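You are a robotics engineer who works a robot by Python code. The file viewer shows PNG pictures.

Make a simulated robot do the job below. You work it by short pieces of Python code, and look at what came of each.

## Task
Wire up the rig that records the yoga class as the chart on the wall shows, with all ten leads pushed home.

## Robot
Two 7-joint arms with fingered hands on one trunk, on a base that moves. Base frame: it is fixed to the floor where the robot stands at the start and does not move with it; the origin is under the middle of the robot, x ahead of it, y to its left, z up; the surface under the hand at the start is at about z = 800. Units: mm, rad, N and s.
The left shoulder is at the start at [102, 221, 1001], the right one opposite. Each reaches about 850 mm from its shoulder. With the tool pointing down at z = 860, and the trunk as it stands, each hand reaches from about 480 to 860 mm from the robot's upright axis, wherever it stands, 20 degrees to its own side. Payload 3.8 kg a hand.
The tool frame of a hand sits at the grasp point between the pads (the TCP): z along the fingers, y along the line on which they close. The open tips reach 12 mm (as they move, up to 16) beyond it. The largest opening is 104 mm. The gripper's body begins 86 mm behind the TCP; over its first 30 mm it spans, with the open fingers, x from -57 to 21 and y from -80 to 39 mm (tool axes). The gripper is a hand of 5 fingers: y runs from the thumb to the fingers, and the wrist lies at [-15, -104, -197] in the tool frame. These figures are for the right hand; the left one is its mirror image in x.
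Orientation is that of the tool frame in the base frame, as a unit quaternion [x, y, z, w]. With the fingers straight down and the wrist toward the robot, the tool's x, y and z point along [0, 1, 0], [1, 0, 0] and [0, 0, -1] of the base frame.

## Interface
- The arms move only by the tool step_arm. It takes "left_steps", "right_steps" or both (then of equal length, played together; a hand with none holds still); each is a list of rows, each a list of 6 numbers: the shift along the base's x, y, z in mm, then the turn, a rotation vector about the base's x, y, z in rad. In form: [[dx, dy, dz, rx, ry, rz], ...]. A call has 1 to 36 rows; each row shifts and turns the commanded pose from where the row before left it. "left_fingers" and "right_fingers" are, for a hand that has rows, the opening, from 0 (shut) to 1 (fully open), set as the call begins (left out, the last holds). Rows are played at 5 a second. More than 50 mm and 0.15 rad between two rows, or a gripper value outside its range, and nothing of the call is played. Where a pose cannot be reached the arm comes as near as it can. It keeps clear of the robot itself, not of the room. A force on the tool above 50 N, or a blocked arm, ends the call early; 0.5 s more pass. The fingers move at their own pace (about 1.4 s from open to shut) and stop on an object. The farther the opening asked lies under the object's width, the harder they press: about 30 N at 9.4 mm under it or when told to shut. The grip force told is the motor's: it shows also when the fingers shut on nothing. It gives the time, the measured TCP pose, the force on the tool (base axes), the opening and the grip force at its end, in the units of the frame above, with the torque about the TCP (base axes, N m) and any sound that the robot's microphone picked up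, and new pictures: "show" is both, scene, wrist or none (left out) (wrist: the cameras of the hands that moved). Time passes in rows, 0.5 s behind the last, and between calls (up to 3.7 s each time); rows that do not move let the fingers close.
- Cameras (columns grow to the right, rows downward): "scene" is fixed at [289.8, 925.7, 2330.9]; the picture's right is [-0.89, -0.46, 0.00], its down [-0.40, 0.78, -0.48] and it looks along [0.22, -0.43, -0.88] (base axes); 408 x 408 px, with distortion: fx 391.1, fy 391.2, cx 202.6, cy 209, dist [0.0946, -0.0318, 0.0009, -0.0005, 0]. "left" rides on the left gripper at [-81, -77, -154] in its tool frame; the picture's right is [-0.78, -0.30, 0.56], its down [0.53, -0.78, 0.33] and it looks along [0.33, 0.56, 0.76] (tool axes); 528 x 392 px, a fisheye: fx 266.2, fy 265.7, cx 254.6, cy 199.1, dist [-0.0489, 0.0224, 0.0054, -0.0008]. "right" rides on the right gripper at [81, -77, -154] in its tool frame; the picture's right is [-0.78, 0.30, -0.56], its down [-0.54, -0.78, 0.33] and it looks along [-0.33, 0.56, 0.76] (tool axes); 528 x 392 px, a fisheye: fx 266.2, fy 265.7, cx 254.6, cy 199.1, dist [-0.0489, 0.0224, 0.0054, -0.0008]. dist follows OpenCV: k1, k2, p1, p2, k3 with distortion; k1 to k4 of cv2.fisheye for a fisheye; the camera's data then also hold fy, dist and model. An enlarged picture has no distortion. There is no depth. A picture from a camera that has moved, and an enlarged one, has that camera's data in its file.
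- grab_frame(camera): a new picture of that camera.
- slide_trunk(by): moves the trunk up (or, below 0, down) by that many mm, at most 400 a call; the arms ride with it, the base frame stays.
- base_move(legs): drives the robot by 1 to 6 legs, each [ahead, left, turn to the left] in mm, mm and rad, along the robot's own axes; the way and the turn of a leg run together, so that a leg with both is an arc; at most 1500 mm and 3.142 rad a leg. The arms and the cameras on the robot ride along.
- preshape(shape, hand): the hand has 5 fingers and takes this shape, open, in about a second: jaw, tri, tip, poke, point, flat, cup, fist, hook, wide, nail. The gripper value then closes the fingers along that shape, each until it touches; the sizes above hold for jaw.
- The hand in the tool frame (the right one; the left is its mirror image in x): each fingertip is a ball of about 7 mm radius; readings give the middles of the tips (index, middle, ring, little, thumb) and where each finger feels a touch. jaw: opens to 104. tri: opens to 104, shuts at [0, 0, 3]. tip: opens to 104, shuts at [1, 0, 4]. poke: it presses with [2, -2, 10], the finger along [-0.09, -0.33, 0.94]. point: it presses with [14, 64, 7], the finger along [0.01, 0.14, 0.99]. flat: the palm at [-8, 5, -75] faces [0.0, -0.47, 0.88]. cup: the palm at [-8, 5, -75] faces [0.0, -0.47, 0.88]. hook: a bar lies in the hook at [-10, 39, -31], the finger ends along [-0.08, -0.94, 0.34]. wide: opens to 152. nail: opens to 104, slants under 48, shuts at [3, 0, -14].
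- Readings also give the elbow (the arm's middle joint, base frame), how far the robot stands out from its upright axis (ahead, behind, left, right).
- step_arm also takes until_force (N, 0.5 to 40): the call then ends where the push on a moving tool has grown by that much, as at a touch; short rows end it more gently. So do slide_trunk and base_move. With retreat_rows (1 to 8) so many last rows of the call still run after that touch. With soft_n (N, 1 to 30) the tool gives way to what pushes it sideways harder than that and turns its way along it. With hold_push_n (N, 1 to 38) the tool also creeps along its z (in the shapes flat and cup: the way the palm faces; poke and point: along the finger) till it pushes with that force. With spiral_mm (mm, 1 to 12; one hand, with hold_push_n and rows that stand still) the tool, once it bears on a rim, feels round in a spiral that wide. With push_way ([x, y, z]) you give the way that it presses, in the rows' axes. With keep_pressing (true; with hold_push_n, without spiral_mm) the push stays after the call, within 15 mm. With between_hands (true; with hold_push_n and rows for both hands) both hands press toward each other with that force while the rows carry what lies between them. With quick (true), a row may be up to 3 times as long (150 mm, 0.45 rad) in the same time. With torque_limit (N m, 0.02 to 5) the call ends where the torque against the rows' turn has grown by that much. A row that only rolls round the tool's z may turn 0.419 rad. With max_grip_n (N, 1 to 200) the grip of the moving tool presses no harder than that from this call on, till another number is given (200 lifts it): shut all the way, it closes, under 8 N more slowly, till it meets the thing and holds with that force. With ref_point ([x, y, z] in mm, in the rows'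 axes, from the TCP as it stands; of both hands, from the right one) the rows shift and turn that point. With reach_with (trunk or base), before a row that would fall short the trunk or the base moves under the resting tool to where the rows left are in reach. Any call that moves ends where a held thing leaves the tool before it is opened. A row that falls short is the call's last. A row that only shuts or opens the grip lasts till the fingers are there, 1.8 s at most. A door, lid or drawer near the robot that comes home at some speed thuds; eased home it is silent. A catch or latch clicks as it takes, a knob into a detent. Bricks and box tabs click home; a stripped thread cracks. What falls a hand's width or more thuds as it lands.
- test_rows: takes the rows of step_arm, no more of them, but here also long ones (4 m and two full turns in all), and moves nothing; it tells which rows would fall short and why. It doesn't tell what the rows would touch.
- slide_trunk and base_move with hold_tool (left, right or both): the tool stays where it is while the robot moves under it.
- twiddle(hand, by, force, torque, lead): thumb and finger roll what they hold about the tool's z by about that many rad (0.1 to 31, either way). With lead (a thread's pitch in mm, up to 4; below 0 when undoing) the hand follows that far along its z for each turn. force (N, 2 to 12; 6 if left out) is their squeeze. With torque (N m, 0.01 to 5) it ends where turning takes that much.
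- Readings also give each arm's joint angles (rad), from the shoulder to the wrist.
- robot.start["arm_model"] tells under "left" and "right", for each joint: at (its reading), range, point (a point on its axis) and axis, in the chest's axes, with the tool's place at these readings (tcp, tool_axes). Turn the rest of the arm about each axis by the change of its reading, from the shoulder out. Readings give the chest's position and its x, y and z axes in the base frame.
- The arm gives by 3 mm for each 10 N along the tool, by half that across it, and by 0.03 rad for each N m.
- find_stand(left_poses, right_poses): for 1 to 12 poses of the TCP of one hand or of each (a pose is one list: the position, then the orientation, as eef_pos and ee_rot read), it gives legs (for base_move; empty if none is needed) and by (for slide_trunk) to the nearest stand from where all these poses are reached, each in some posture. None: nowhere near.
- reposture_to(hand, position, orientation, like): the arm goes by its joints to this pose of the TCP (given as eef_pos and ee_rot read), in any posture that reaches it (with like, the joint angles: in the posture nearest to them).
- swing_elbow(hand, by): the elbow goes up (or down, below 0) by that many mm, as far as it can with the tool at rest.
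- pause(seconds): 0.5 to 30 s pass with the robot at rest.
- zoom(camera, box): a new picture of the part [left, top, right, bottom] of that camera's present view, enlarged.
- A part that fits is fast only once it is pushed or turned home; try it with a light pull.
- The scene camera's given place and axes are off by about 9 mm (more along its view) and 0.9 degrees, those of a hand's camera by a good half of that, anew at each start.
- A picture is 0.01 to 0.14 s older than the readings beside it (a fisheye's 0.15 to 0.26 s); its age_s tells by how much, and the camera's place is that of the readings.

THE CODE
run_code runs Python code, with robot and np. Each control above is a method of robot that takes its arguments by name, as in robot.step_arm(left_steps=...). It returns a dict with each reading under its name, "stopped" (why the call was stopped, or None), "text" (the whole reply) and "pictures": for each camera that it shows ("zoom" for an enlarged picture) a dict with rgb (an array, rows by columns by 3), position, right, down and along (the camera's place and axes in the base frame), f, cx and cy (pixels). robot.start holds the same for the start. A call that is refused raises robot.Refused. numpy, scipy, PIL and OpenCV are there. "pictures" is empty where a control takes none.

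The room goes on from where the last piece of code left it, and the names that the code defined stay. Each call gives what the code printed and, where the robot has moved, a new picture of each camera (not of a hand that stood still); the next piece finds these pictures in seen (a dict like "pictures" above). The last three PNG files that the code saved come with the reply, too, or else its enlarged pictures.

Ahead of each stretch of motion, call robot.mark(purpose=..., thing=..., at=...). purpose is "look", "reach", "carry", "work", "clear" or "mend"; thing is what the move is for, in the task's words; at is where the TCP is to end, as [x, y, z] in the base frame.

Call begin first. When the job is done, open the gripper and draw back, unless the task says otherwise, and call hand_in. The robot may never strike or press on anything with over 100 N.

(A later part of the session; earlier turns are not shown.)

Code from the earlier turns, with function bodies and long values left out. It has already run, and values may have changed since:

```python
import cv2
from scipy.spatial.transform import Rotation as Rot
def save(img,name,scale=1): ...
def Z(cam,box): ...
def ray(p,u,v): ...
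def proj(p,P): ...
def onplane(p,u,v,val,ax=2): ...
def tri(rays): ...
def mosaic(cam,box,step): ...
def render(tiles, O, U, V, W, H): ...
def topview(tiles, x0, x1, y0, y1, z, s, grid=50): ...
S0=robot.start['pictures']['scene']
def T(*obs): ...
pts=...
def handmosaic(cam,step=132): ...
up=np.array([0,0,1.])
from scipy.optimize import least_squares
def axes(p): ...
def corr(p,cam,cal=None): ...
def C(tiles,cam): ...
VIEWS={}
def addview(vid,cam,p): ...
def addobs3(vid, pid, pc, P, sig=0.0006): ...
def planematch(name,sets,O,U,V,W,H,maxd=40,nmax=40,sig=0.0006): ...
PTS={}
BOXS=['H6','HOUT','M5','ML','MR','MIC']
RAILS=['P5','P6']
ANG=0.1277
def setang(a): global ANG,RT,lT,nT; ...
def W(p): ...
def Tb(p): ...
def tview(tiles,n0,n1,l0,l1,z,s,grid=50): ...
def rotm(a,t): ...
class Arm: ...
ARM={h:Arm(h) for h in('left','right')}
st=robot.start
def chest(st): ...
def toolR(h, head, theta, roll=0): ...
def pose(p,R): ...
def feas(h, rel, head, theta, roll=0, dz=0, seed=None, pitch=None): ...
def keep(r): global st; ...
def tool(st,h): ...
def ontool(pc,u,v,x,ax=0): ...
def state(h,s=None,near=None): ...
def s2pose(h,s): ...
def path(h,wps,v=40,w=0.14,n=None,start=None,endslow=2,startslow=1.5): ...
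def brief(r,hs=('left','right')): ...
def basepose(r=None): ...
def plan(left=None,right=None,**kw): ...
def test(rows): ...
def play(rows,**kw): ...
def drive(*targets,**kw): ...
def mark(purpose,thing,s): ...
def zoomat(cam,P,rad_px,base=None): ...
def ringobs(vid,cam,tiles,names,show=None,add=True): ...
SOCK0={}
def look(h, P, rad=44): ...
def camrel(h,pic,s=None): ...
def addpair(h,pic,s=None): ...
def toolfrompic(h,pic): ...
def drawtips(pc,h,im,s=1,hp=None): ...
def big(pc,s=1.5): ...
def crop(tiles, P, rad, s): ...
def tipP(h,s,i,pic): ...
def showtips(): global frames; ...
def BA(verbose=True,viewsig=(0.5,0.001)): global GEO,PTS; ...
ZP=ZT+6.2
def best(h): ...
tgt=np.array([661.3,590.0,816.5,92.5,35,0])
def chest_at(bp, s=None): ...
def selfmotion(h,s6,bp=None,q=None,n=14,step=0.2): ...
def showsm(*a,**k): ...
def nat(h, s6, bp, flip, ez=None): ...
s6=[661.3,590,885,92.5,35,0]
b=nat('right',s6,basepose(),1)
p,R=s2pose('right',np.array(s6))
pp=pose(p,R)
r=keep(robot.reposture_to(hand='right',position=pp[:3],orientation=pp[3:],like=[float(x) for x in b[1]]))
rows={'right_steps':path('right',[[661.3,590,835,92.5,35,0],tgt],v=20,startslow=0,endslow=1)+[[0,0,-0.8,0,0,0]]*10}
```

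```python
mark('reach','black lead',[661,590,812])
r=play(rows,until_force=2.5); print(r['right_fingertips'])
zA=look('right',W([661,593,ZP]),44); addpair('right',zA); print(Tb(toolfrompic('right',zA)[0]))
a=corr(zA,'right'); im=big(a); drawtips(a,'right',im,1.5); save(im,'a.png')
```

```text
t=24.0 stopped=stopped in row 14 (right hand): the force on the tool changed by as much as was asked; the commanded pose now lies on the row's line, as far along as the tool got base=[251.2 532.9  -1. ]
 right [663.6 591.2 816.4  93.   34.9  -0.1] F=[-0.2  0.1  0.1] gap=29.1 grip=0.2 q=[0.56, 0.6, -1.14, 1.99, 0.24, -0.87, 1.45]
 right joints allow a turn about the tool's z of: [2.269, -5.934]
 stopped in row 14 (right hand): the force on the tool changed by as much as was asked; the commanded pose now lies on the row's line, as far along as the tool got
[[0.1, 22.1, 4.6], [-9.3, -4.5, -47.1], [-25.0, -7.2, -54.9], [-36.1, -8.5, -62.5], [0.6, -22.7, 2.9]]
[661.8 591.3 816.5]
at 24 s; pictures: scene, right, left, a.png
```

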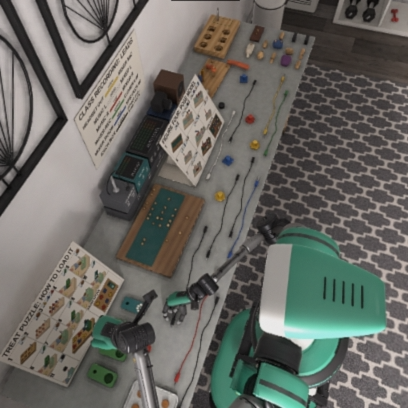

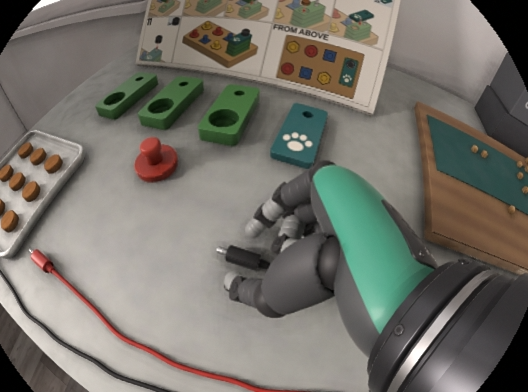

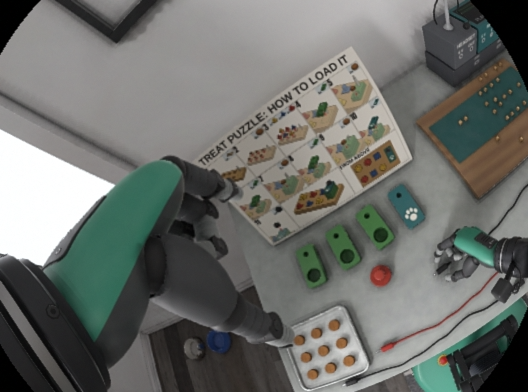

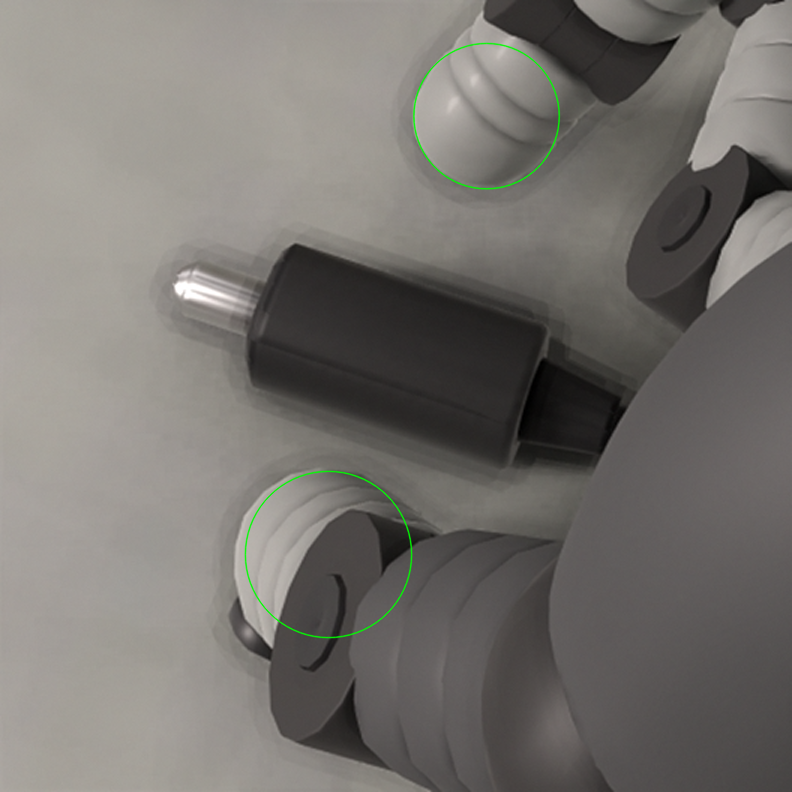

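```python
def circ(c,a,r,n=24):
    e1=np.cross(a,[0.3,0.2,1]);e1/=np.linalg.norm(e1);e2=np.cross(a,e1);t=np.linspace(0,2*np.pi,n,endpoint=False)
    return c+r*(np.outer(np.cos(t),e1)+np.outer(np.sin(t),e2))
PIN={'black':(9.5,2.7),'red':(12,1.7),'white':(12,1.7),'green':(13,1.75),'blue':(29,3.1),'yellow':(29,3.1)}
BL_,BR_=26.0,6.25
def drawplug(pc,im,F,a,col='black',s=1.5,c=(0,255,255)):
    # F: middle of the body's front face, a: axis toward the tip
    L,r=PIN[col]
    for A,B,ra,rb in((F-BL_*a,F,BR_,BR_),(F,F+(L-1.2)*a,r,r)):
        q=proj(pc,np.vstack([circ(A,a,ra),circ(B,a,rb)]+([[F+L*a]] if ra==r else [])))
        hull=cv2.convexHull(((q+.5)*s*16-8).astype(np.int32)); cv2.polylines(im,[hull],True,c,1,cv2.LINE_AA,4)
def dirv(head,pitch=0):
    h=np.radians(head);p=np.radians(pitch); return W([np.cos(h)*np.cos(p),np.sin(h)*np.cos(p),np.sin(p)])
zB=look('left',W([661,593,ZP+10]),44); zS=zoomat('scene',W([661,593,ZP+10]),34,S0)
a=corr(zA,'right'); b=corr(zB,'left'); c=corr(zS,'scene')
ims=[]
for pc,s in((a,1.2),(b,2.4),(c,3.1)):
    im=big(pc,s); drawplug(pc,im,W([660.7,606.7,ZP]),dirv(92.5),s=s); drawtips(pc,'right',im,s,toolfrompic('right',zA))
    u,v=(proj(pc,W([661,590,ZP+5]))[0]*s).astype(int); u=int(np.clip(u,300,im.shape[1]-300)); v=int(np.clip(v,300,im.shape[0]-300)); ims.append(im[v-300:v+300,u-300:u+300])
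save(np.hstack(ims),'a.png'); print(ZP)
```

```text
807.8450683705104
at 24 s; pictures: a.png
```

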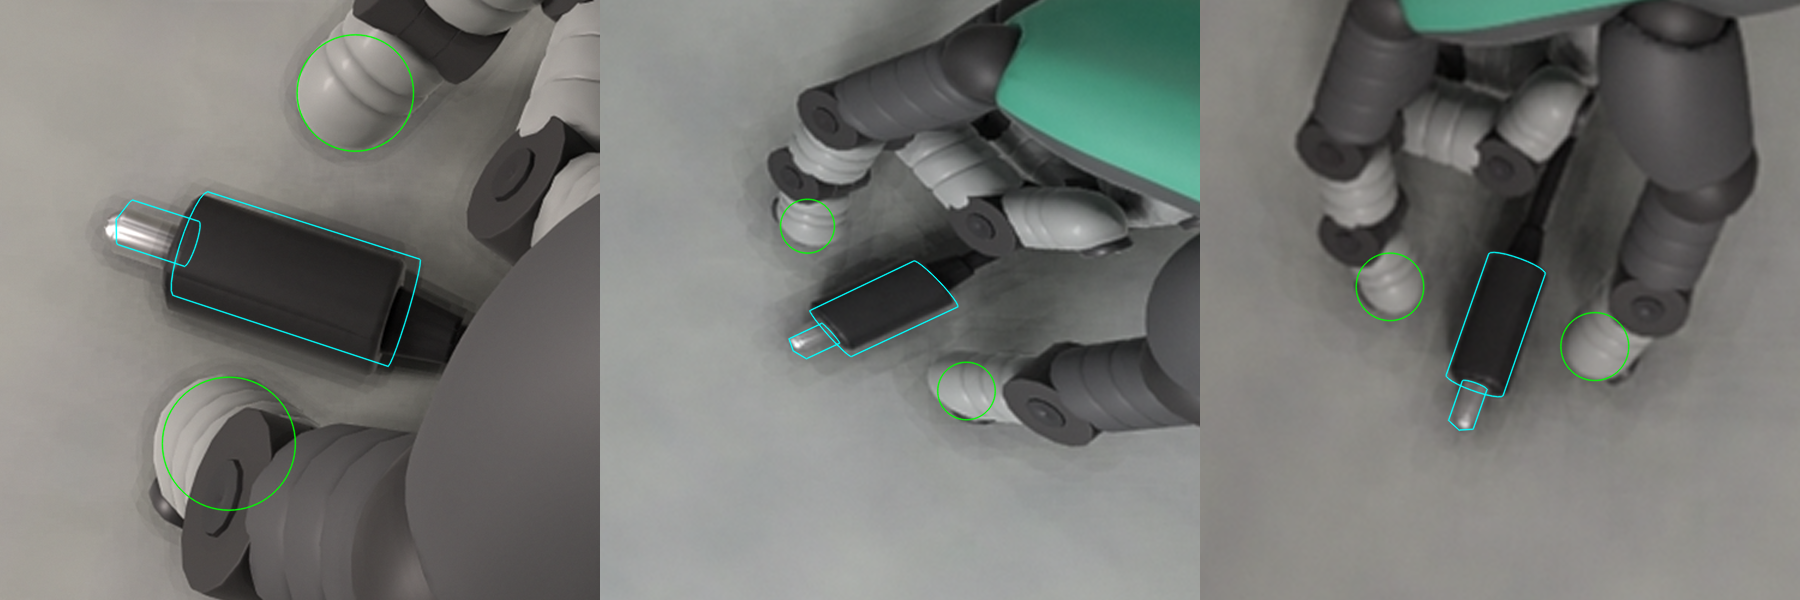

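```python
Z6=[0,0,0,0,0,0]
r=play({'right_steps':[[0,0,-1.5,0,0,0]]*2+[Z6]*3}); print(r['text'])
```

```text
t=25.0 stopped=None base=[251.2 532.9  -1. ]
 right [662.7 590.4 813.1  92.8  34.9   0.1] F=[-0.6  0.3 -0.3] gap=29.1 grip=0.0 q=[0.56, 0.59, -1.14, 1.98, 0.23, -0.86, 1.45]
 left_mean force: [0.08, 0.0, 0.21]
 right_mean force: [-0.19, -0.31, 0.16]
 right joints allow a turn about the tool's z of: [2.269, -5.934]
time: 25.0
left_eef_pos: [612.5, 846.5, 1242.2]
left_ee_rot: [0.666, 0.746, -0.001, 0.0]
left_force: [-0.3, 0.8, -0.1]
left_mean force: [0.08, 0.0, 0.21]
left_torque: [0.0, -0.02, 0.0]
left_finger_gap: 103.9
left_finger_force: 0.0
left_shape: tip
left_fingertips: [[-0.9, 58.1, 1.9], [8.9, -4.3, -47.2], [24.8, -6.7, -55.0], [37.2, -8.1, -61.0], [-0.3, -60.7, 1.5]]
left_joint angles: [2.225, 1.094, -1.473, 1.929, 1.543, -1.604, 0.833]
left_elbow: [295.4, 1050.8, 1278.6]
right_eef_pos: [577.4, 674.1, 813.1]
right_ee_rot: [0.61, 0.734, 0.191, -0.231]
right_force: [-0.6, 0.2, -0.3]
right_mean force: [-0.19, -0.31, 0.16]
right_torque: [0.0, -0.01, 0.0]
right_finger_gap: 29.1
right_finger_force: 0.0
right_shape: tip
right_fingertips: [[0.1, 22.1, 4.6], [-9.3, -4.5, -47.1], [-25.0, -7.2, -54.9], [-36.1, -8.5, -62.5], [0.6, -22.7, 2.9]]
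right_joint angles: [0.56, 0.593, -1.141, 1.977, 0.23, -0.859, 1.447]
right_elbow: [380.9, 224.3, 967.9]
right joints allow a turn about the tool's z of: [2.269, -5.934]
trunk travel left (down, up): [-268.0, 188.0]
robot x, y, heading: [177.3, 561.8, 0.117]
stands out: [531.0, 356.0, 536.0, 431.0]
chest position: [174.8, 565.1, 1202.3]
chest axes: [[0.9892, 0.1123, -0.0945], [-0.1128, 0.9936, -0.0001], [0.0939, 0.0107, 0.9955]]
at 25 s; pictures: scene, right
```

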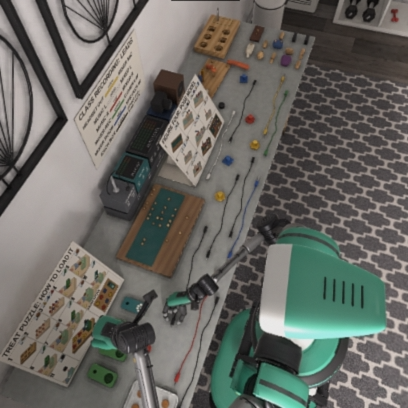

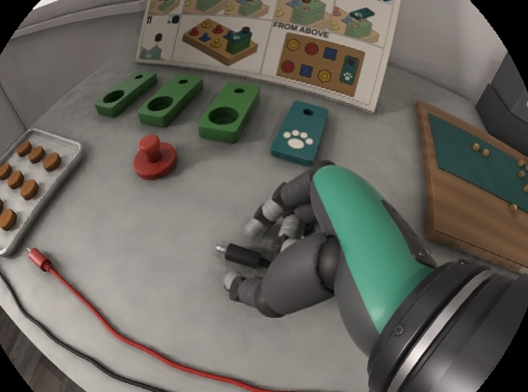

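```python
r=play({'right_steps':[list(W([-0.8,0,-1.8]))+[0,0,0]]+[Z6]*2})
if r['right_mean force'][2]<3:
    r=play({'right_steps':[Z6]*2},right_fingers=0.0); print(r['right_fingertips'])
zA=look('right',W([661,593,ZP]),44); addpair('right',zA); print(Tb(toolfrompic('right',zA)[0]))
a=corr(zA,'right'); im=big(a); drawtips(a,'right',im,1.5); drawplug(a,im,W([660.7,606.7,ZP]),dirv(92.5)); save(im,'a.png')
```

```text
t=25.7 stopped=None base=[251.2 532.9  -1. ]
 right [662.1 590.7 811.5  92.8  34.9   0.1] F=[-0.4 -0.6  1. ] gap=29.1 grip=0.0 q=[0.56, 0.6, -1.14, 1.98, 0.23, -0.86, 1.45]
 left_mean force: [0.27, -0.55, 0.05]
 right_mean force: [0.63, -0.07, 0.59]
 right_touch: [None, None, None, None, [-4.8, -24.9, 11.5]]
 right joints allow a turn about the tool's z of: [2.269, -5.934]
t=27.0 stopped=None base=[251.2 532.9  -1. ]
 right [662.3 590.8 811.2  92.8  34.9   0.1] F=[0.2 0.7 0.9] gap=5.7 grip=16.9 q=[0.56, 0.6, -1.14, 1.98, 0.23, -0.86, 1.45]
 left_mean force: [-0.04, 0.09, -0.09]
 right_mean force: [0.03, -0.18, 1.61]
 right_touch: [[1.0, 4.6, 5.0], None, None, None, [0.8, -8.1, 4.3]]
 right joints allow a turn about the tool's z of: [2.269, -5.934]
[[0.9, 7.9, 3.8], [-9.4, -3.5, -48.8], [-24.8, -7.0, -56.3], [-35.6, -8.3, -63.3], [0.8, -11.9, 2.5]]
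[661.7 589.7 812.6]
at 27 s; pictures: scene, right, a.png
```

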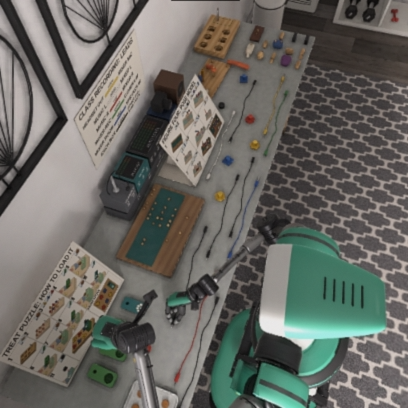

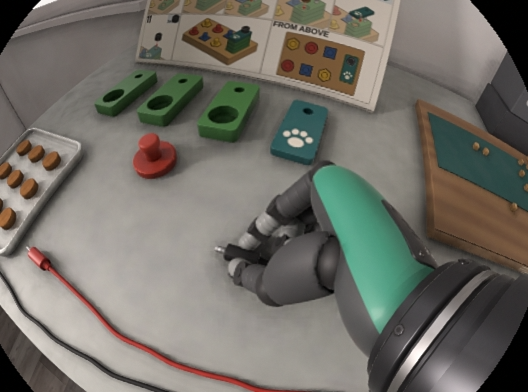

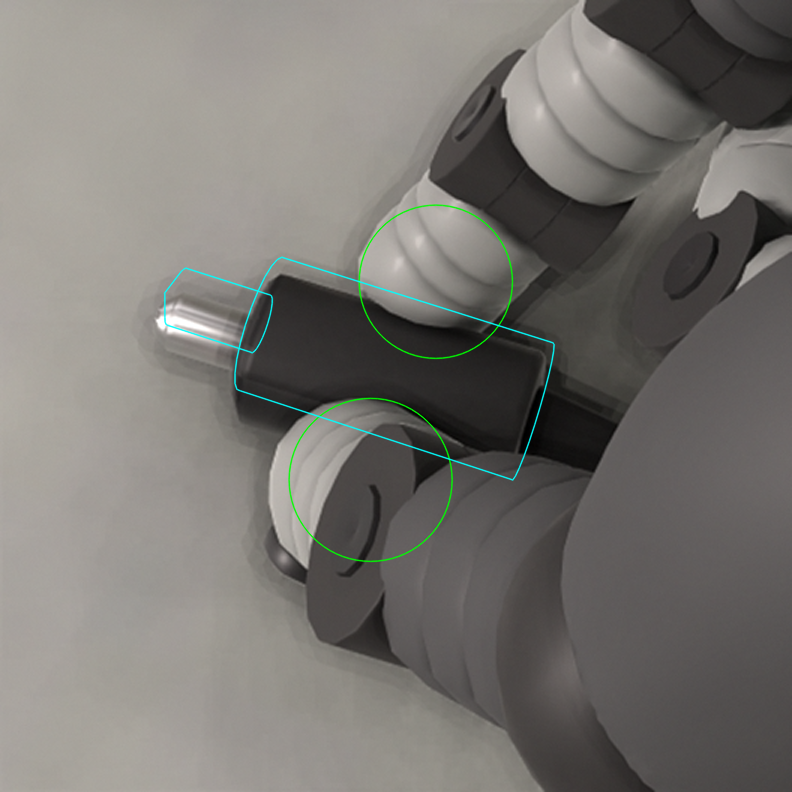

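```python
ZT=800.2; ZP=ZT+6.25
mark('carry','black lead',[975,27,837])
rows=plan(right=[[662,590,840,92.5,35,0],[670,560,900,85,35,0]],v=25); test(rows)
r=play(rows); print(r['right_fingertips'])
p,R=tool(st,'right')
zA=look('right',p,44); addpair('right',zA); zB=look('left',p,44); zS=zoomat('scene',p,34,S0)
def show3(h,F,a,col,pcs,name='a.png',ctr=None,rad=32,sc=9):
    ims=[]
    for pc in pcs:
        ctr_=F-8*a if ctr is None else ctr
        vp=virt(pc,ctr_,rad,sc); im=vp['rgb'].copy(); drawplug(vp,im,F,a,col,1); ims.append(im)
    save(np.hstack(ims),name)
def virt(pc,P,rad,s):
    # re-rendered pinhole view centred on P
    o=pc['position']; D=np.linalg.norm(P-o); d=(P-o)/D; U=np.cross(pc['down'],d);U/=np.linalg.norm(U);V=np.cross(d,U); n=int(2*rad*s)
    return dict(rgb=render([pc],P-rad*U-rad*V,U/s,V/s,n,n),position=o,right=U,down=V,along=d,f=D*s,cx=rad*s,cy=rad*s)
def axis_tool(h,theta=35): 
    t=np.radians(theta); return np.array([np.cos(t)*(1 if h=='right' else -1),0,np.sin(t)])
p,R=toolfrompic('right',zA); a_=R@axis_tool('right'); F=p+R@np.array([0,-2,6.])+14*a_
show3('right',F,a_,'black',[corr(zA,'right'),corr(zB,'left'),corr(zS,'scene')])
```

```text
test [6] every row is in reach
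right fingertips at the last pose, as now bent (base frame): [[597.0, 648.0, 899.0], [587.0, 609.0, 938.0], [584.0, 591.0, 935.0], [583.0, 578.0, 933.0], [576.0, 647.0, 900.0]]
t=28.6 stopped=None base=[251.2 532.9  -1. ]
 right [669.1 560.3 903.5  85.1  34.9  -0.4] F=[-0.3 -0.9 -0.5] gap=6.8 grip=13.3 q=[0.61, 0.66, -1.02, 2.22, 0.29, -1.13, 1.54]
 right_touch: [[-0.1, 4.9, 5.4], None, None, None, [0.4, -8.3, 3.8]]
 right joints allow a turn about the tool's z of: [1.745, -1.047]
[[0.6, 8.7, 4.1], [-8.1, -1.3, -58.4], [-26.0, -5.1, -65.9], [-36.1, -5.6, -69.9], [1.2, -12.0, 3.0]]
at 29 s; pictures: scene, right, a.png
```

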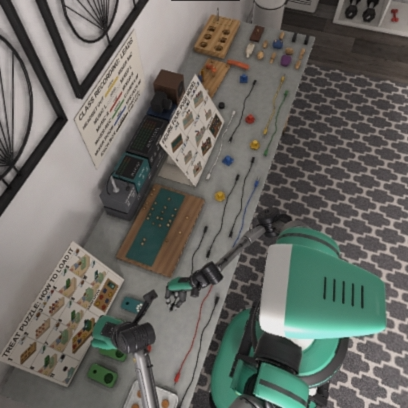

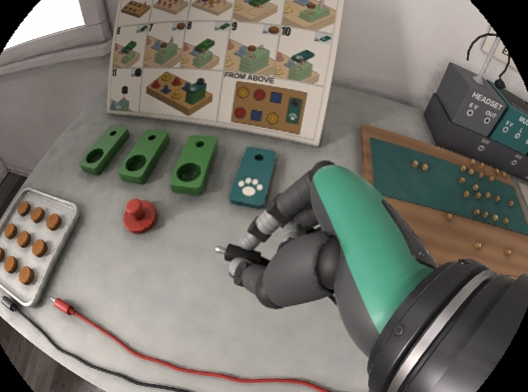

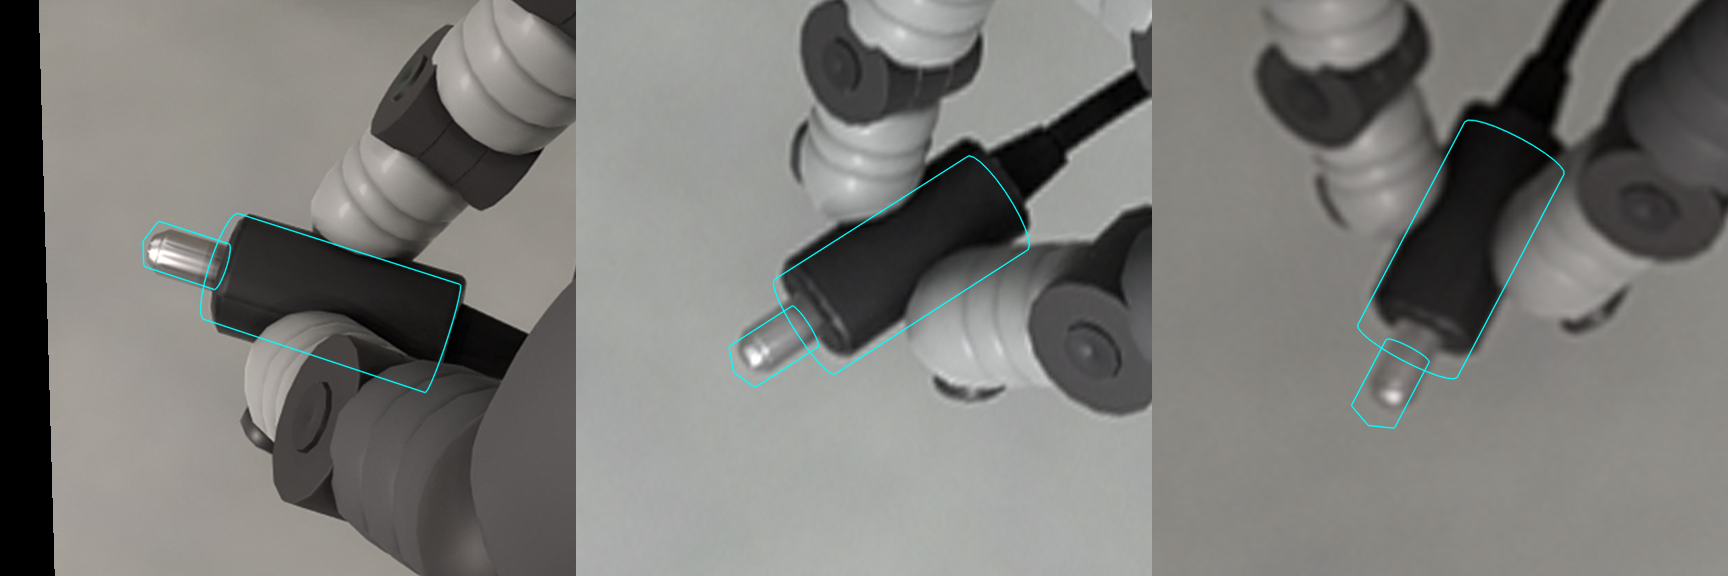

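```python
from scipy.ndimage import map_coordinates, gaussian_filter
PIN['black']=(9.2,2.5)
def outline(F,a,o,col):
    L,r=PIN[col]; v=F-o; v/=np.linalg.norm(v); n=np.cross(a,v); n/=np.linalg.norm(n); m=np.cross(n,a)  # m: across the axis, away from camera
    m*=np.sign(m@v); ca=a@v; P=[];N=[];Wt=[]
    for sg in(1,-1):
        for s in np.linspace(-BL_+1.5,-1.5,12): P.append(F+s*a+sg*BR_*n);N.append(sg*n);Wt.append(1)
        for s in np.linspace(2.5+abs(ca)*5,L-2,5 if L<20 else 12): P.append(F+s*a+sg*r*n);N.append(sg*n);Wt.append(.7)
    for end,dr in((0,1),(-BL_,-1)):
        k=-np.sign(ca)*dr*(-1) if False else (np.sign(ca)*dr*-1 if ca!=0 else 1)
        # rim half that lies farthest out along the image axis
        ia=a-ca*v; k=np.sign((m@ia)*dr) or 1
        for t in (-1.05,-.9,-.75,.75,.9,1.05):
            P.append(F+(end-0.3*dr)*a+(BR_-.3)*(np.sin(t)*n+k*np.cos(t)*m)); nn=dr*ia/np.linalg.norm(ia)*np.cos(t)+abs(ca)*np.sin(t)*n; N.append(nn/np.linalg.norm(nn)); Wt.append(1)
    ia=a-ca*v; ia/=np.linalg.norm(ia); rt=min(r,2.5)*0.8
    for j in range(3): P.append(F+(L-rt)*a+rt*ia);N.append(ia);Wt.append(.7)
    return np.array(P),np.array(N),np.array(Wt)
def fingerballs(h,p,R):
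    if h is None: return []
    ft=np.array(st[h+'_fingertips']); out=[]
    for t,d in((ft[0],np.array([0,.62,-.78])),(ft[4],np.array([0,-.62,-.78]))):
        for s in(0,7,14,22,32): out.append((p+R@(t+s*d),7.8+s*0.12))
    return out
def fitplug(pcs,F0,a0,col,prior,balls=(),offs=None,wins=(3.5,2,1.2,0.8),name='a.png',rad=None,sc=9,ret_im=False):
    L=PIN[col][0]; rad=rad or (30 if L<20 else 38); sc=sc if L<20 else 7
    ctr=F0+(L-BL_)/2*a0; vps=[virt(pc,ctr,rad,sc) for pc in pcs]
    G=[]
    for vp,pc in zip(vps,pcs):
        g=np.log(vp['rgb'].astype(np.float32)+25); sig=max(1.2,0.6*vp['f']/pc['f']); G.append([gaussian_filter(g[...,c],sig) for c in range(3)])
    e1=np.cross(up,a0); e1/=np.linalg.norm(e1); e2=np.cross(a0,e1); offs=offs or [0.05]+[0.7]*(len(pcs)-1)
    def unpack(x):
        a=a0+x[3]*e1/50+x[4]*e2/50; return F0+x[:3],a/np.linalg.norm(a)
    x=np.zeros(5+2*len(pcs))
    for win in wins:
        F,a=unpack(x); cand=[]
        for i,vp in enumerate(vps):
            P,N,Wt=outline(F,a,vp['position'],col); q=proj(vp,P)+x[5+2*i:7+2*i]*sc; nn=proj(vp,P+N)-proj(vp,P); nn/=np.linalg.norm(nn,axis=1)[:,None]
            ok=np.ones(len(P),bool)
            for c,r in balls:
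                d=(P-vp['position']); D=np.linalg.norm(d,axis=1); d/=D[:,None]; t=d@(c-vp['position']); dist=np.linalg.norm(np.cross(d,c-vp['position']),axis=1)
                ok&=~((dist<r)&(t<D+2))
            ts=np.arange(-win*sc-1,win*sc+1.5,0.5); pts_=q[:,None]+ts[None,:,None]*nn[:,None]; tn=np.stack([-nn[:,1],nn[:,0]],1)
            prof=[np.mean([map_coordinates(g,[pts_[...,1]+k*tn[:,1:2],pts_[...,0]+k*tn[:,0:1]],order=1,mode='nearest') for k in(-3,0,3)],0) for g in G[i]]
            gr=np.sqrt(sum(np.gradient(p_,axis=1)**2 for p_ in prof)); gr2=gr*np.exp(-0.5*(ts/(win*sc*1.0))**2)
            j=gr2.argmax(1); stg=gr[np.arange(len(P)),j]; ok&=(j>1)&(j<len(ts)-2)&(stg>0.008)
            cand.append((q+ts[j][:,None]*nn,nn,ok*Wt*np.clip(stg/0.04,0.3,1)))
        def f(x):
            F,a=unpack(x); out=[]
            for i,vp in enumerate(vps):
                P,N,_=outline(F,a,vp['position'],col); q=proj(vp,P)+x[5+2*i:7+2*i]*sc; e,nn,w=cand[i]
                r=((q-e)*nn).sum(1)/sc/(0.15*win+0.1); out.append(w*np.sign(r)*np.sqrt(np.log1p(r*r))); out.append(x[5+2*i:7+2*i]/offs[i])
            return np.concatenate(out+[prior(F,a)])
        sol=least_squares(f,x,diff_step=None,x_scale=1.0); x=sol.x
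    F,a=unpack(x); ims=[]
    for i,vp in enumerate(vps):
        v2=dict(vp); v2['cx']+=x[5+2*i]*sc; v2['cy']+=x[6+2*i]*sc; im=(255*(vp['rgb']/255.)**0.7).astype(np.uint8); drawplug(v2,im,F,a,col,1)
        for e,w in zip(cand[i][0],cand[i][2]):
            if w>0: cv2.circle(im,(int(round(e[0])),int(round(e[1]))),1,(255,0,255),-1)
        ims.append(im)
    sd=np.sqrt(np.diag(np.linalg.inv(sol.jac.T@sol.jac)))
    print('fit sd',np.round(sd[:3],2).tolist(),'ang sd deg',np.round(sd[3:5]/50*57.3,1).tolist(),'view offs',x[5:])
    if name: save(np.hstack(ims),name)
    return (F,a,ims) if ret_im else (F,a)
HELD={}
def inhand(h,col,others=('scene',),name='a.png',init=None,wins=(3.5,2,1.2,0.8),grip=14):
    p,R=tool(st,h); own=look(h,p+R@(axis_tool(h)*(8 if PIN[col][0]<20 else 16)),50 if PIN[col][0]<20 else 60); addpair(h,own); p,R=toolfrompic(h,own); pcs=[corr(own,h)]
    for c in others: pcs.append(corr(zoomat('scene',p,34,S0) if c=='scene' else look(c,p,44),c))
    ft=np.array(st[h+'_fingertips']); mid=(ft[0]+ft[4])/2; a0=axis_tool(h); F0=mid+[0,0,2]+grip*a0
    if init is not None: F0,a0=init
    def prior(F,a):
        Ft=R.T@(F-p); at=R.T@a; s=(mid-Ft)@at; c=Ft+s*at-mid; w=np.cross(at,[0,1,0])
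        return np.array([c[1]/0.5,(abs(c@w)-0)/3.5,at[1]/0.06,(at@np.cross(axis_tool(h),[0,1,0]))/0.2])
    F,a=fitplug(pcs,p+R@F0,R@a0,col,prior,fingerballs(h,p,R),name=name,wins=wins)
    Ft=R.T@(F-p); at=R.T@a; HELD[h]=dict(F=Ft,a=at,col=col); sg=1 if h=='right' else -1
    c=Ft+((mid-Ft)@at)*at-mid
    print('front in tool',Ft,'theta %.1f yaw %.1f'%(np.degrees(np.arctan2(at[2],sg*at[0])),np.degrees(np.arcsin(at[1]))),'grip from front %.1f'%((Ft-mid)@at),'axis off pinch',c,'tip',Tb(F+PIN[col][0]*a))
    return pcs
pcs=inhand('right','black',('left','scene'))
```

```text
fit sd [0.26, 0.15, 0.63] ang sd deg [0.3, 1.0] view offs [-0.   0.  -0.6 -1.   0.7 -1. ]
front in tool [11.3 -2.3 12.7] theta 35.2 yaw -2.0 grip from front 13.8 axis off pinch [-0.9 -0.2  1.2] tip [669.7 586.8 897.9]
at 29 s; pictures: a.png
```

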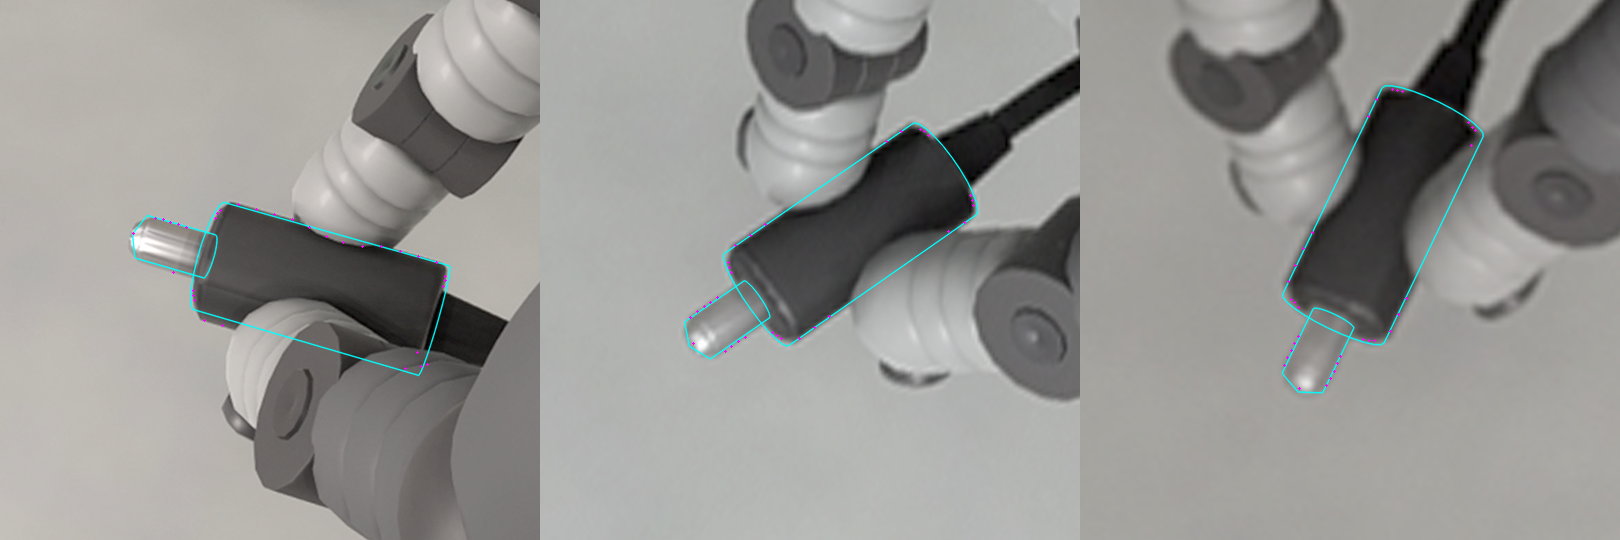

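```python
for k in ['sign TL','sign TR','sign BL','base RL','spk TBL','spk TBR','board RR']:
    P,e=tri([ray(corr(p,'scene' if p['rgb'].shape[0]==408 else 'left' if p['position'][1]>0 else 'right'),(u+.5)/s-.5,(v+.5)/s-.5) for p,u,v,s in pts[k]]); print(k,Tb(P),e)
for k in BOXS+RAILS: print(k,Tb(PTS[k]))
HS=[('tip',0,9,4,7),('iDIP',1,20,-10,8.5),('iPIP',3,32,-33,9.5),('i',5,28,-55,10),('iMCP',8,24,-78,13),('mPIP',-11,30,-28,10),('mDIP',-10,2,-30,9),('mMCP',-10,24,-80,13),('m',-10,28,-54,10),
('rPIP',-29,25,-33,10),('rDIP',-27,0,-36,9),('rMCP',-28,22,-82,13),('lPIP',-48,15,-46,9),('lDIP',-44,-7,-52,8),('lMCP',-45,15,-88,13),('ttip',0,-12,3,7.5),('tIP',0,-26,-14,10),('t',1,-36,-32,11),('tMCP',2,-45,-50,14),('tb',3,-40,-80,22)]
HS+=[('palm',x,y,z,22) for x in(-36,-17,2) for y,z in((10,-95),(-15,-118),(-35,-135))]+[('flange',-15,-55,-145,42),('flange2',-15,-78,-170,45),('wrist',-15,-104,-197,60),('cam',84,-80,-160,24),('brk',45,-75,-162,14)]
HN=[x[0] for x in HS]; HP=np.array([x[1:4] for x in HS],float); HR=np.array([x[4] for x in HS],float)
def box(n0,n1,l0,l1,z0,z1): return (np.array([n0+n1,l0+l1,z0+z1])/2,np.eye(3),np.array([n1-n0,l1-l0,z1-z0])/2)
def signboxes(n0,l1,l0,nm='sign'):
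    return {nm:(np.array([n0+76,(l0+l1)/2,800+131]),rotm([0,1,0],np.radians(30)),np.array([3,(l1-l0)/2,152])),nm+'base':box(n0,n0+192,l0,l1,790,803),nm+'rib':box(n0+70,n0+188,l0+80,l1-80,790,930)}
OBST={'table':box(502,1162,-1200,1000,760,800),'rig':box(1006,1130,-480,255,790,965),'speaker':box(1006,1125,-440,-335,790,1036),'cam':box(1006,1100,-330,-235,790,1030),'headset':box(1006,1110,140,260,790,1090),'wall':box(1162,1300,-2000,2000,0,2500),
 'board':box(733,985,38,432,790,817),'pegsR':box(960,978,60,180,790,826),'pegs':box(828,945,85,235,790,826),'model':box(895,1040,-830,-450,790,930)}
OBST.update(signboxes(797,-9,-428)); OBST.update(signboxes(920,925,505,'treat'))
def clear(h,s6,elbow=None,skip=(),gap=None):
    p,R=s2pose(h,np.array(s6,float)); P=HP*[1 if h=='right' else -1,1,1]; 
    if gap: P=P.copy(); d=(gap-6)/2; P[[0,1,2],1]+=[d,d*.8,d*.5]; P[[15,16,17],1]-=[d,d*.8,d*.6]
    X=(p+P@R.T)@RT; r=HR; nm=list(HN)
    if elbow is not None:
        w=X[HN.index('wrist')]; X=np.vstack([X]+[w+(elbow-w)*t for t in(.2,.35,.5,.65,.8,1)]); r=np.r_[r,[42]*5,65]; nm+=['fore']*5+['elbow']
    out={}
    for k,(c,M,hw) in OBST.items():
        if k in skip: continue
        q=np.abs((X-c)@M)-hw; d=np.linalg.norm(np.maximum(q,0),axis=1)+np.minimum(q.max(1),0)-r; i=d.argmin(); out[k]=(round(float(d[i]),1),nm[i])
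    return out
def rows2states(h,rows,start=None):
    p,R=tool(st,h) if start is None else s2pose(h,np.array(start,float)); out=[]; near=state(h)[3] if start is None else start[3]
    for r in rows:
        p=p+r[:3]; R=Rot.from_rotvec(r[3:]).as_matrix()@R; s=state(h,{h+'_eef_pos':p,h+'_ee_rot':Rot.from_matrix(R).as_quat()},near); near=s[3]; out.append(s)
    return out
def checkpath(h,rows,lim=30,start=None,bp=None,q=None,gap=None):
    cp,cR=chest(st) if bp is None else chest_at(bp); q=np.array(st[h+'_joint angles']) if q is None else q; worst={}; mm=9
    for i,s in enumerate(rows2states(h,rows,start)):
        p,R=s2pose(h,s); q,e,m,P=ARM[h].ik(cR.T@(p-cp),cR.T@R,q,12 if i else 40,0.02); mm=min(mm,m if e<2 else -1)
        for k,(d,n_) in clear(h,s,Tb(cp+cR@P[3]),gap=gap).items():
            if d<worst.get(k,(1e9,))[0]: worst[k]=(d,n_,i+1)
    print(h,'rows',len(rows),'joint margin %.2f'%mm,{k:v for k,v in worst.items() if v[0]<lim})
for roll in (0,-10,-20):
    for n in (950,975,990): print(roll,n,{k:v for k,v in clear('right',[n,25,840,0,35,roll]).items() if v[0]<20})
```

```text
sign TL [ 945.3   -9.7 1064.3] [0.7, 1.0, 1.6]
sign TR [ 943.1 -425.8 1067.4] [0.3, 0.3]
sign BL [795.8 -10.2 804.8] [0.8, 0.5, 1.2]
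base RL [984.4  -7.9 803.3] [1.5, 1.5]
spk TBL [1117.7 -337.9 1035.9] [0.9, 0.5, 0.6]
spk TBR [1117.5 -434.8 1036.6] [0.5, 0.8, 0.4]
board RR [974.   42.9 818.6] [0.9, 1.0, 0.9]
H6 [1005.9  223.7  903.3]
HOUT [1005.8  175.8  903.2]
M5 [1005.9  117.9  903.2]
ML [1005.9   76.   903.2]
MR [1005.9   34.1  903.2]
MIC [1005.9  -19.8  903.2]
P5 [1005.9  146.   837.6]
P6 [1005.9   26.3  837.6]
0 950 {'board': (13.1, 'ttip'), 'pegsR': (19.5, 'ttip'), 'sign': (3.3, 'palm')}
0 975 {'board': (13.1, 'ttip'), 'pegsR': (17.0, 'tIP'), 'sign': (16.0, 'palm')}
0 990 {'rig': (6.7, 'tip'), 'board': (14.1, 'ttip'), 'pegsR': (17.3, 'tIP')}
-10 950 {'board': (11.1, 'ttip'), 'pegsR': (18.5, 'tIP'), 'sign': (12.9, 'palm')}
-10 975 {'board': (11.1, 'ttip'), 'pegsR': (12.1, 'tIP')}
-10 990 {'rig': (6.7, 'tip'), 'headset': (15.3, 'cam'), 'board': (12.2, 'ttip'), 'pegsR': (12.4, 'tIP')}
-20 950 {'board': (9.3, 'ttip'), 'pegsR': (14.9, 'tIP')}
-20 975 {'board': (9.3, 'ttip'), 'pegsR': (7.2, 'tIP')}
-20 990 {'rig': (6.7, 'tip'), 'headset': (15.0, 'cam'), 'board': (10.6, 'ttip'), 'pegsR': (7.7, 'tIP')}
at 29 s; pictures: none, as the robot has not moved
```

```python
OBST.update(signboxes(796,-9,-427))
rows=plan(right=[[690,510,990,72,35,-3],[720,440,1060,50,35,-6]]); checkpath('right',rows['right_steps']); t_=test(rows)
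if 'every row is in reach' in t_['text']:
    play(rows); r=drive((305,195))
    rows=plan(right=[[860,75,960,15,35,-12],[930,40,868,0,35,-12],[966,27,842,0,35,-12]],left=[[700,350,1000,-90,35,0]])
    checkpath('right',rows['right_steps']);checkpath('left',rows['left_steps']); test(rows)
```

```text
right rows 8 joint margin 0.11 {}
test [8] every row is in reach
right fingertips at the last pose, as now bent (base frame): [[664.0, 530.0, 1056.0], [628.0, 502.0, 1100.0], [616.0, 487.0, 1095.0], [609.0, 478.0, 1093.0], [645.0, 541.0, 1055.0]]
t=30.8 stopped=None base=[251.2 532.9  -1. ]
 right [ 721.   439.6 1057.7   50.    35.2   -6. ] F=[ 0.   0.3 -0.9] gap=5.3 grip=13.4 q=[0.83, 0.65, -0.78, 2.39, 0.25, -1.81, 1.82]
 right_touch: [[0.9, 5.1, 3.9], None, None, None, [-0.2, -6.8, 4.4]]
 right joints allow a turn about the tool's z of: [0.873, -1.396]
t=33.8 stopped=None base=[304.4 192.1  -0.2]
 left [ 769.5  424.  1243.9  -90.2   -0.    -0. ] F=[0.8 0.5 0. ] gap=103.9 grip=0.1 q=[2.22, 1.09, -1.47, 1.93, 1.54, -1.61, 0.83]
 right [ 775.4  108.  1058.1   51.2   35.1   -6.1] F=[0.5 0.  0.3] gap=7.0 grip=13.5 q=[0.83, 0.65, -0.78, 2.39, 0.25, -1.81, 1.82]
 right_touch: [[0.9, 5.8, 4.6], None, None, None, [1.3, -7.3, 4.0]]
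right rows 11 joint margin 0.00 {'table': (29.6, 'ttip', 11), 'board': (12.6, 'ttip', 11), 'pegsR': (12.5, 'tIP', 11), 'pegs': (27.9, 't', 11), 'sign': (20.5, 'palm', 10)}
left rows 11 joint margin 0.04 {}
test [11, 11] every row is in reach
left fingertips at the last pose, as now bent (base frame): [[704.0, 446.0, 997.0], [638.0, 473.0, 1031.0], [633.0, 491.0, 1029.0], [630.0, 504.0, 1027.0], [587.0, 431.0, 996.0]]
right fingertips at the last pose, as now bent (base frame): [[958.0, 147.0, 846.0], [912.0, 161.0, 889.0], [894.0, 160.0, 884.0], [882.0, 160.0, 881.0], [954.0, 168.0, 842.0]]
at 34 s; pictures: scene, right, left
```

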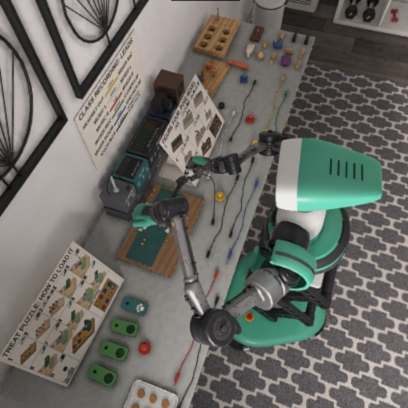

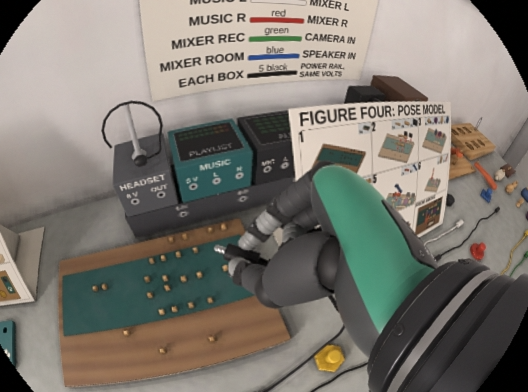

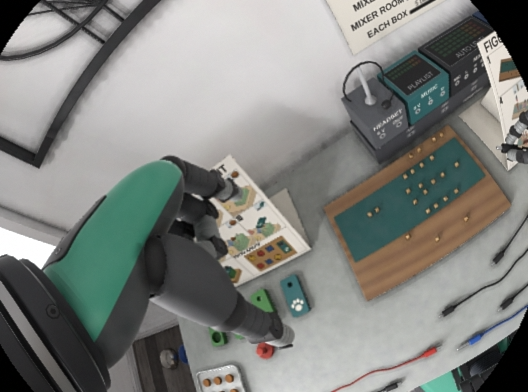

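```python
def newview(h,tiles,names,show=None):
    vid=h[0].upper()+str(len(VIEWS)); addview(vid,h,tiles[0]); o=ringobs(vid,h,tiles,names,show)
    print(vid,{k:(round(m,2),np.round(Tb(P-(PTS[k] if k in PTS else SOCK0[k]))[1:],1).tolist()) for k,(P,m) in o.items()}); return o
tr=[look('right',W([1006,l,880]),60) for l in(180,40)]; tl=[look('left',W([1006,l,880]),60) for l in(180,40)]
newview('right',tr,BOXS+RAILS); newview('left',tl,BOXS+RAILS); BA()
pcs=inhand('right','black',('left','scene'),wins=(5,3.5,2,1.2,0.8))
def scenetiles(n0,n1,l0,l1,step=68):
    q=proj(corr(S0,'scene'),[W([n,l,ZT]) for n in(n0,n1) for l in(l0,l1)]); lo=np.maximum(q.min(0)-3,0); hi=np.minimum(q.max(0)+3,408); out=[]
    nx,ny=np.ceil((hi-lo)/step).astype(int)
    for i in range(nx):
        for j in range(ny):
            x=min(lo[0]+i*step,408-step); y=min(lo[1]+j*step,408-step); out.append(corr(Z('scene',[x,y,x+step,y+step]),'scene'))
    return out
save(tview(scenetiles(520,1000,-100,500,90),500,1010,-100,500,ZP,1.6),'b.png')
```

```text
R7 {'H6': (0.77, [-1.5, 3.9]), 'HOUT': (0.65, [-1.6, 4.1]), 'M5': (0.85, [-2.0, 3.9]), 'ML': (0.93, [-1.9, 3.8]), 'MR': (0.94, [-2.1, 3.8]), 'MIC': (0.83, [-2.3, 3.7]), 'P5': (0.84, [-1.7, 3.7]), 'P6': (0.85, [-2.1, 3.5])}
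L8 {'H6': (0.84, [-1.1, 4.6]), 'HOUT': (0.73, [-1.1, 4.7]), 'M5': (0.91, [-1.3, 4.6]), 'ML': (0.94, [-1.4, 4.6]), 'MR': (0.93, [-1.4, 4.8]), 'MIC': (0.87, [-1.6, 4.7]), 'P5': (0.87, [-1.2, 4.6]), 'P6': (0.86, [-1.5, 4.8])}
scene [  5.5   2.1 -12.6   3.8 -20.3   0.5] +- [1.6 1.8 1.1 1.5 1.4 1.3]
left [ 1.1 -3.2  4.   6.6 -1.3 -4.3] +- [0.5 0.6 0.7 1.3 1.  1. ]
right [  4.2  -4.6  -6.6  -1.6   0.  -15.3] +- [0.5 0.5 0.7 1.2 1.2 0.9]
angle mrad,wall,face,zsock,zrail [ 134.4 1161.9 1006.   903.9  838. ] +- [1.7 0.8 0.7 0.9 1. ] cost 120.8
last views {'R2': array([ 0.3, -0.3, -0.2,  0.5,  0.6, -0.1]), 'L2': array([-0.4, -0.2, -0.7,  0.7, -0.5, -0.3]), 'R7': array([-0.7,  0.9,  0.5, -1.4, -1.2, -0.5]), 'L8': array([ 0.3,  0.7,  0.6, -1.9, -0.8,  1.2])}
fit sd [0.42, 0.13, 0.76] ang sd deg [0.7, 1.1] view offs [ 0.  -0.  -0.  -0.2 -0.6  1.9]
front in tool [11.2 -2.2 13.8] theta 29.7 yaw -1.9 grip from front 14.3 axis off pinch [-1.9  0.2  3.3] tip [ 788.9  128.1 1058.7]
at 34 s; pictures: a.png, b.png
```

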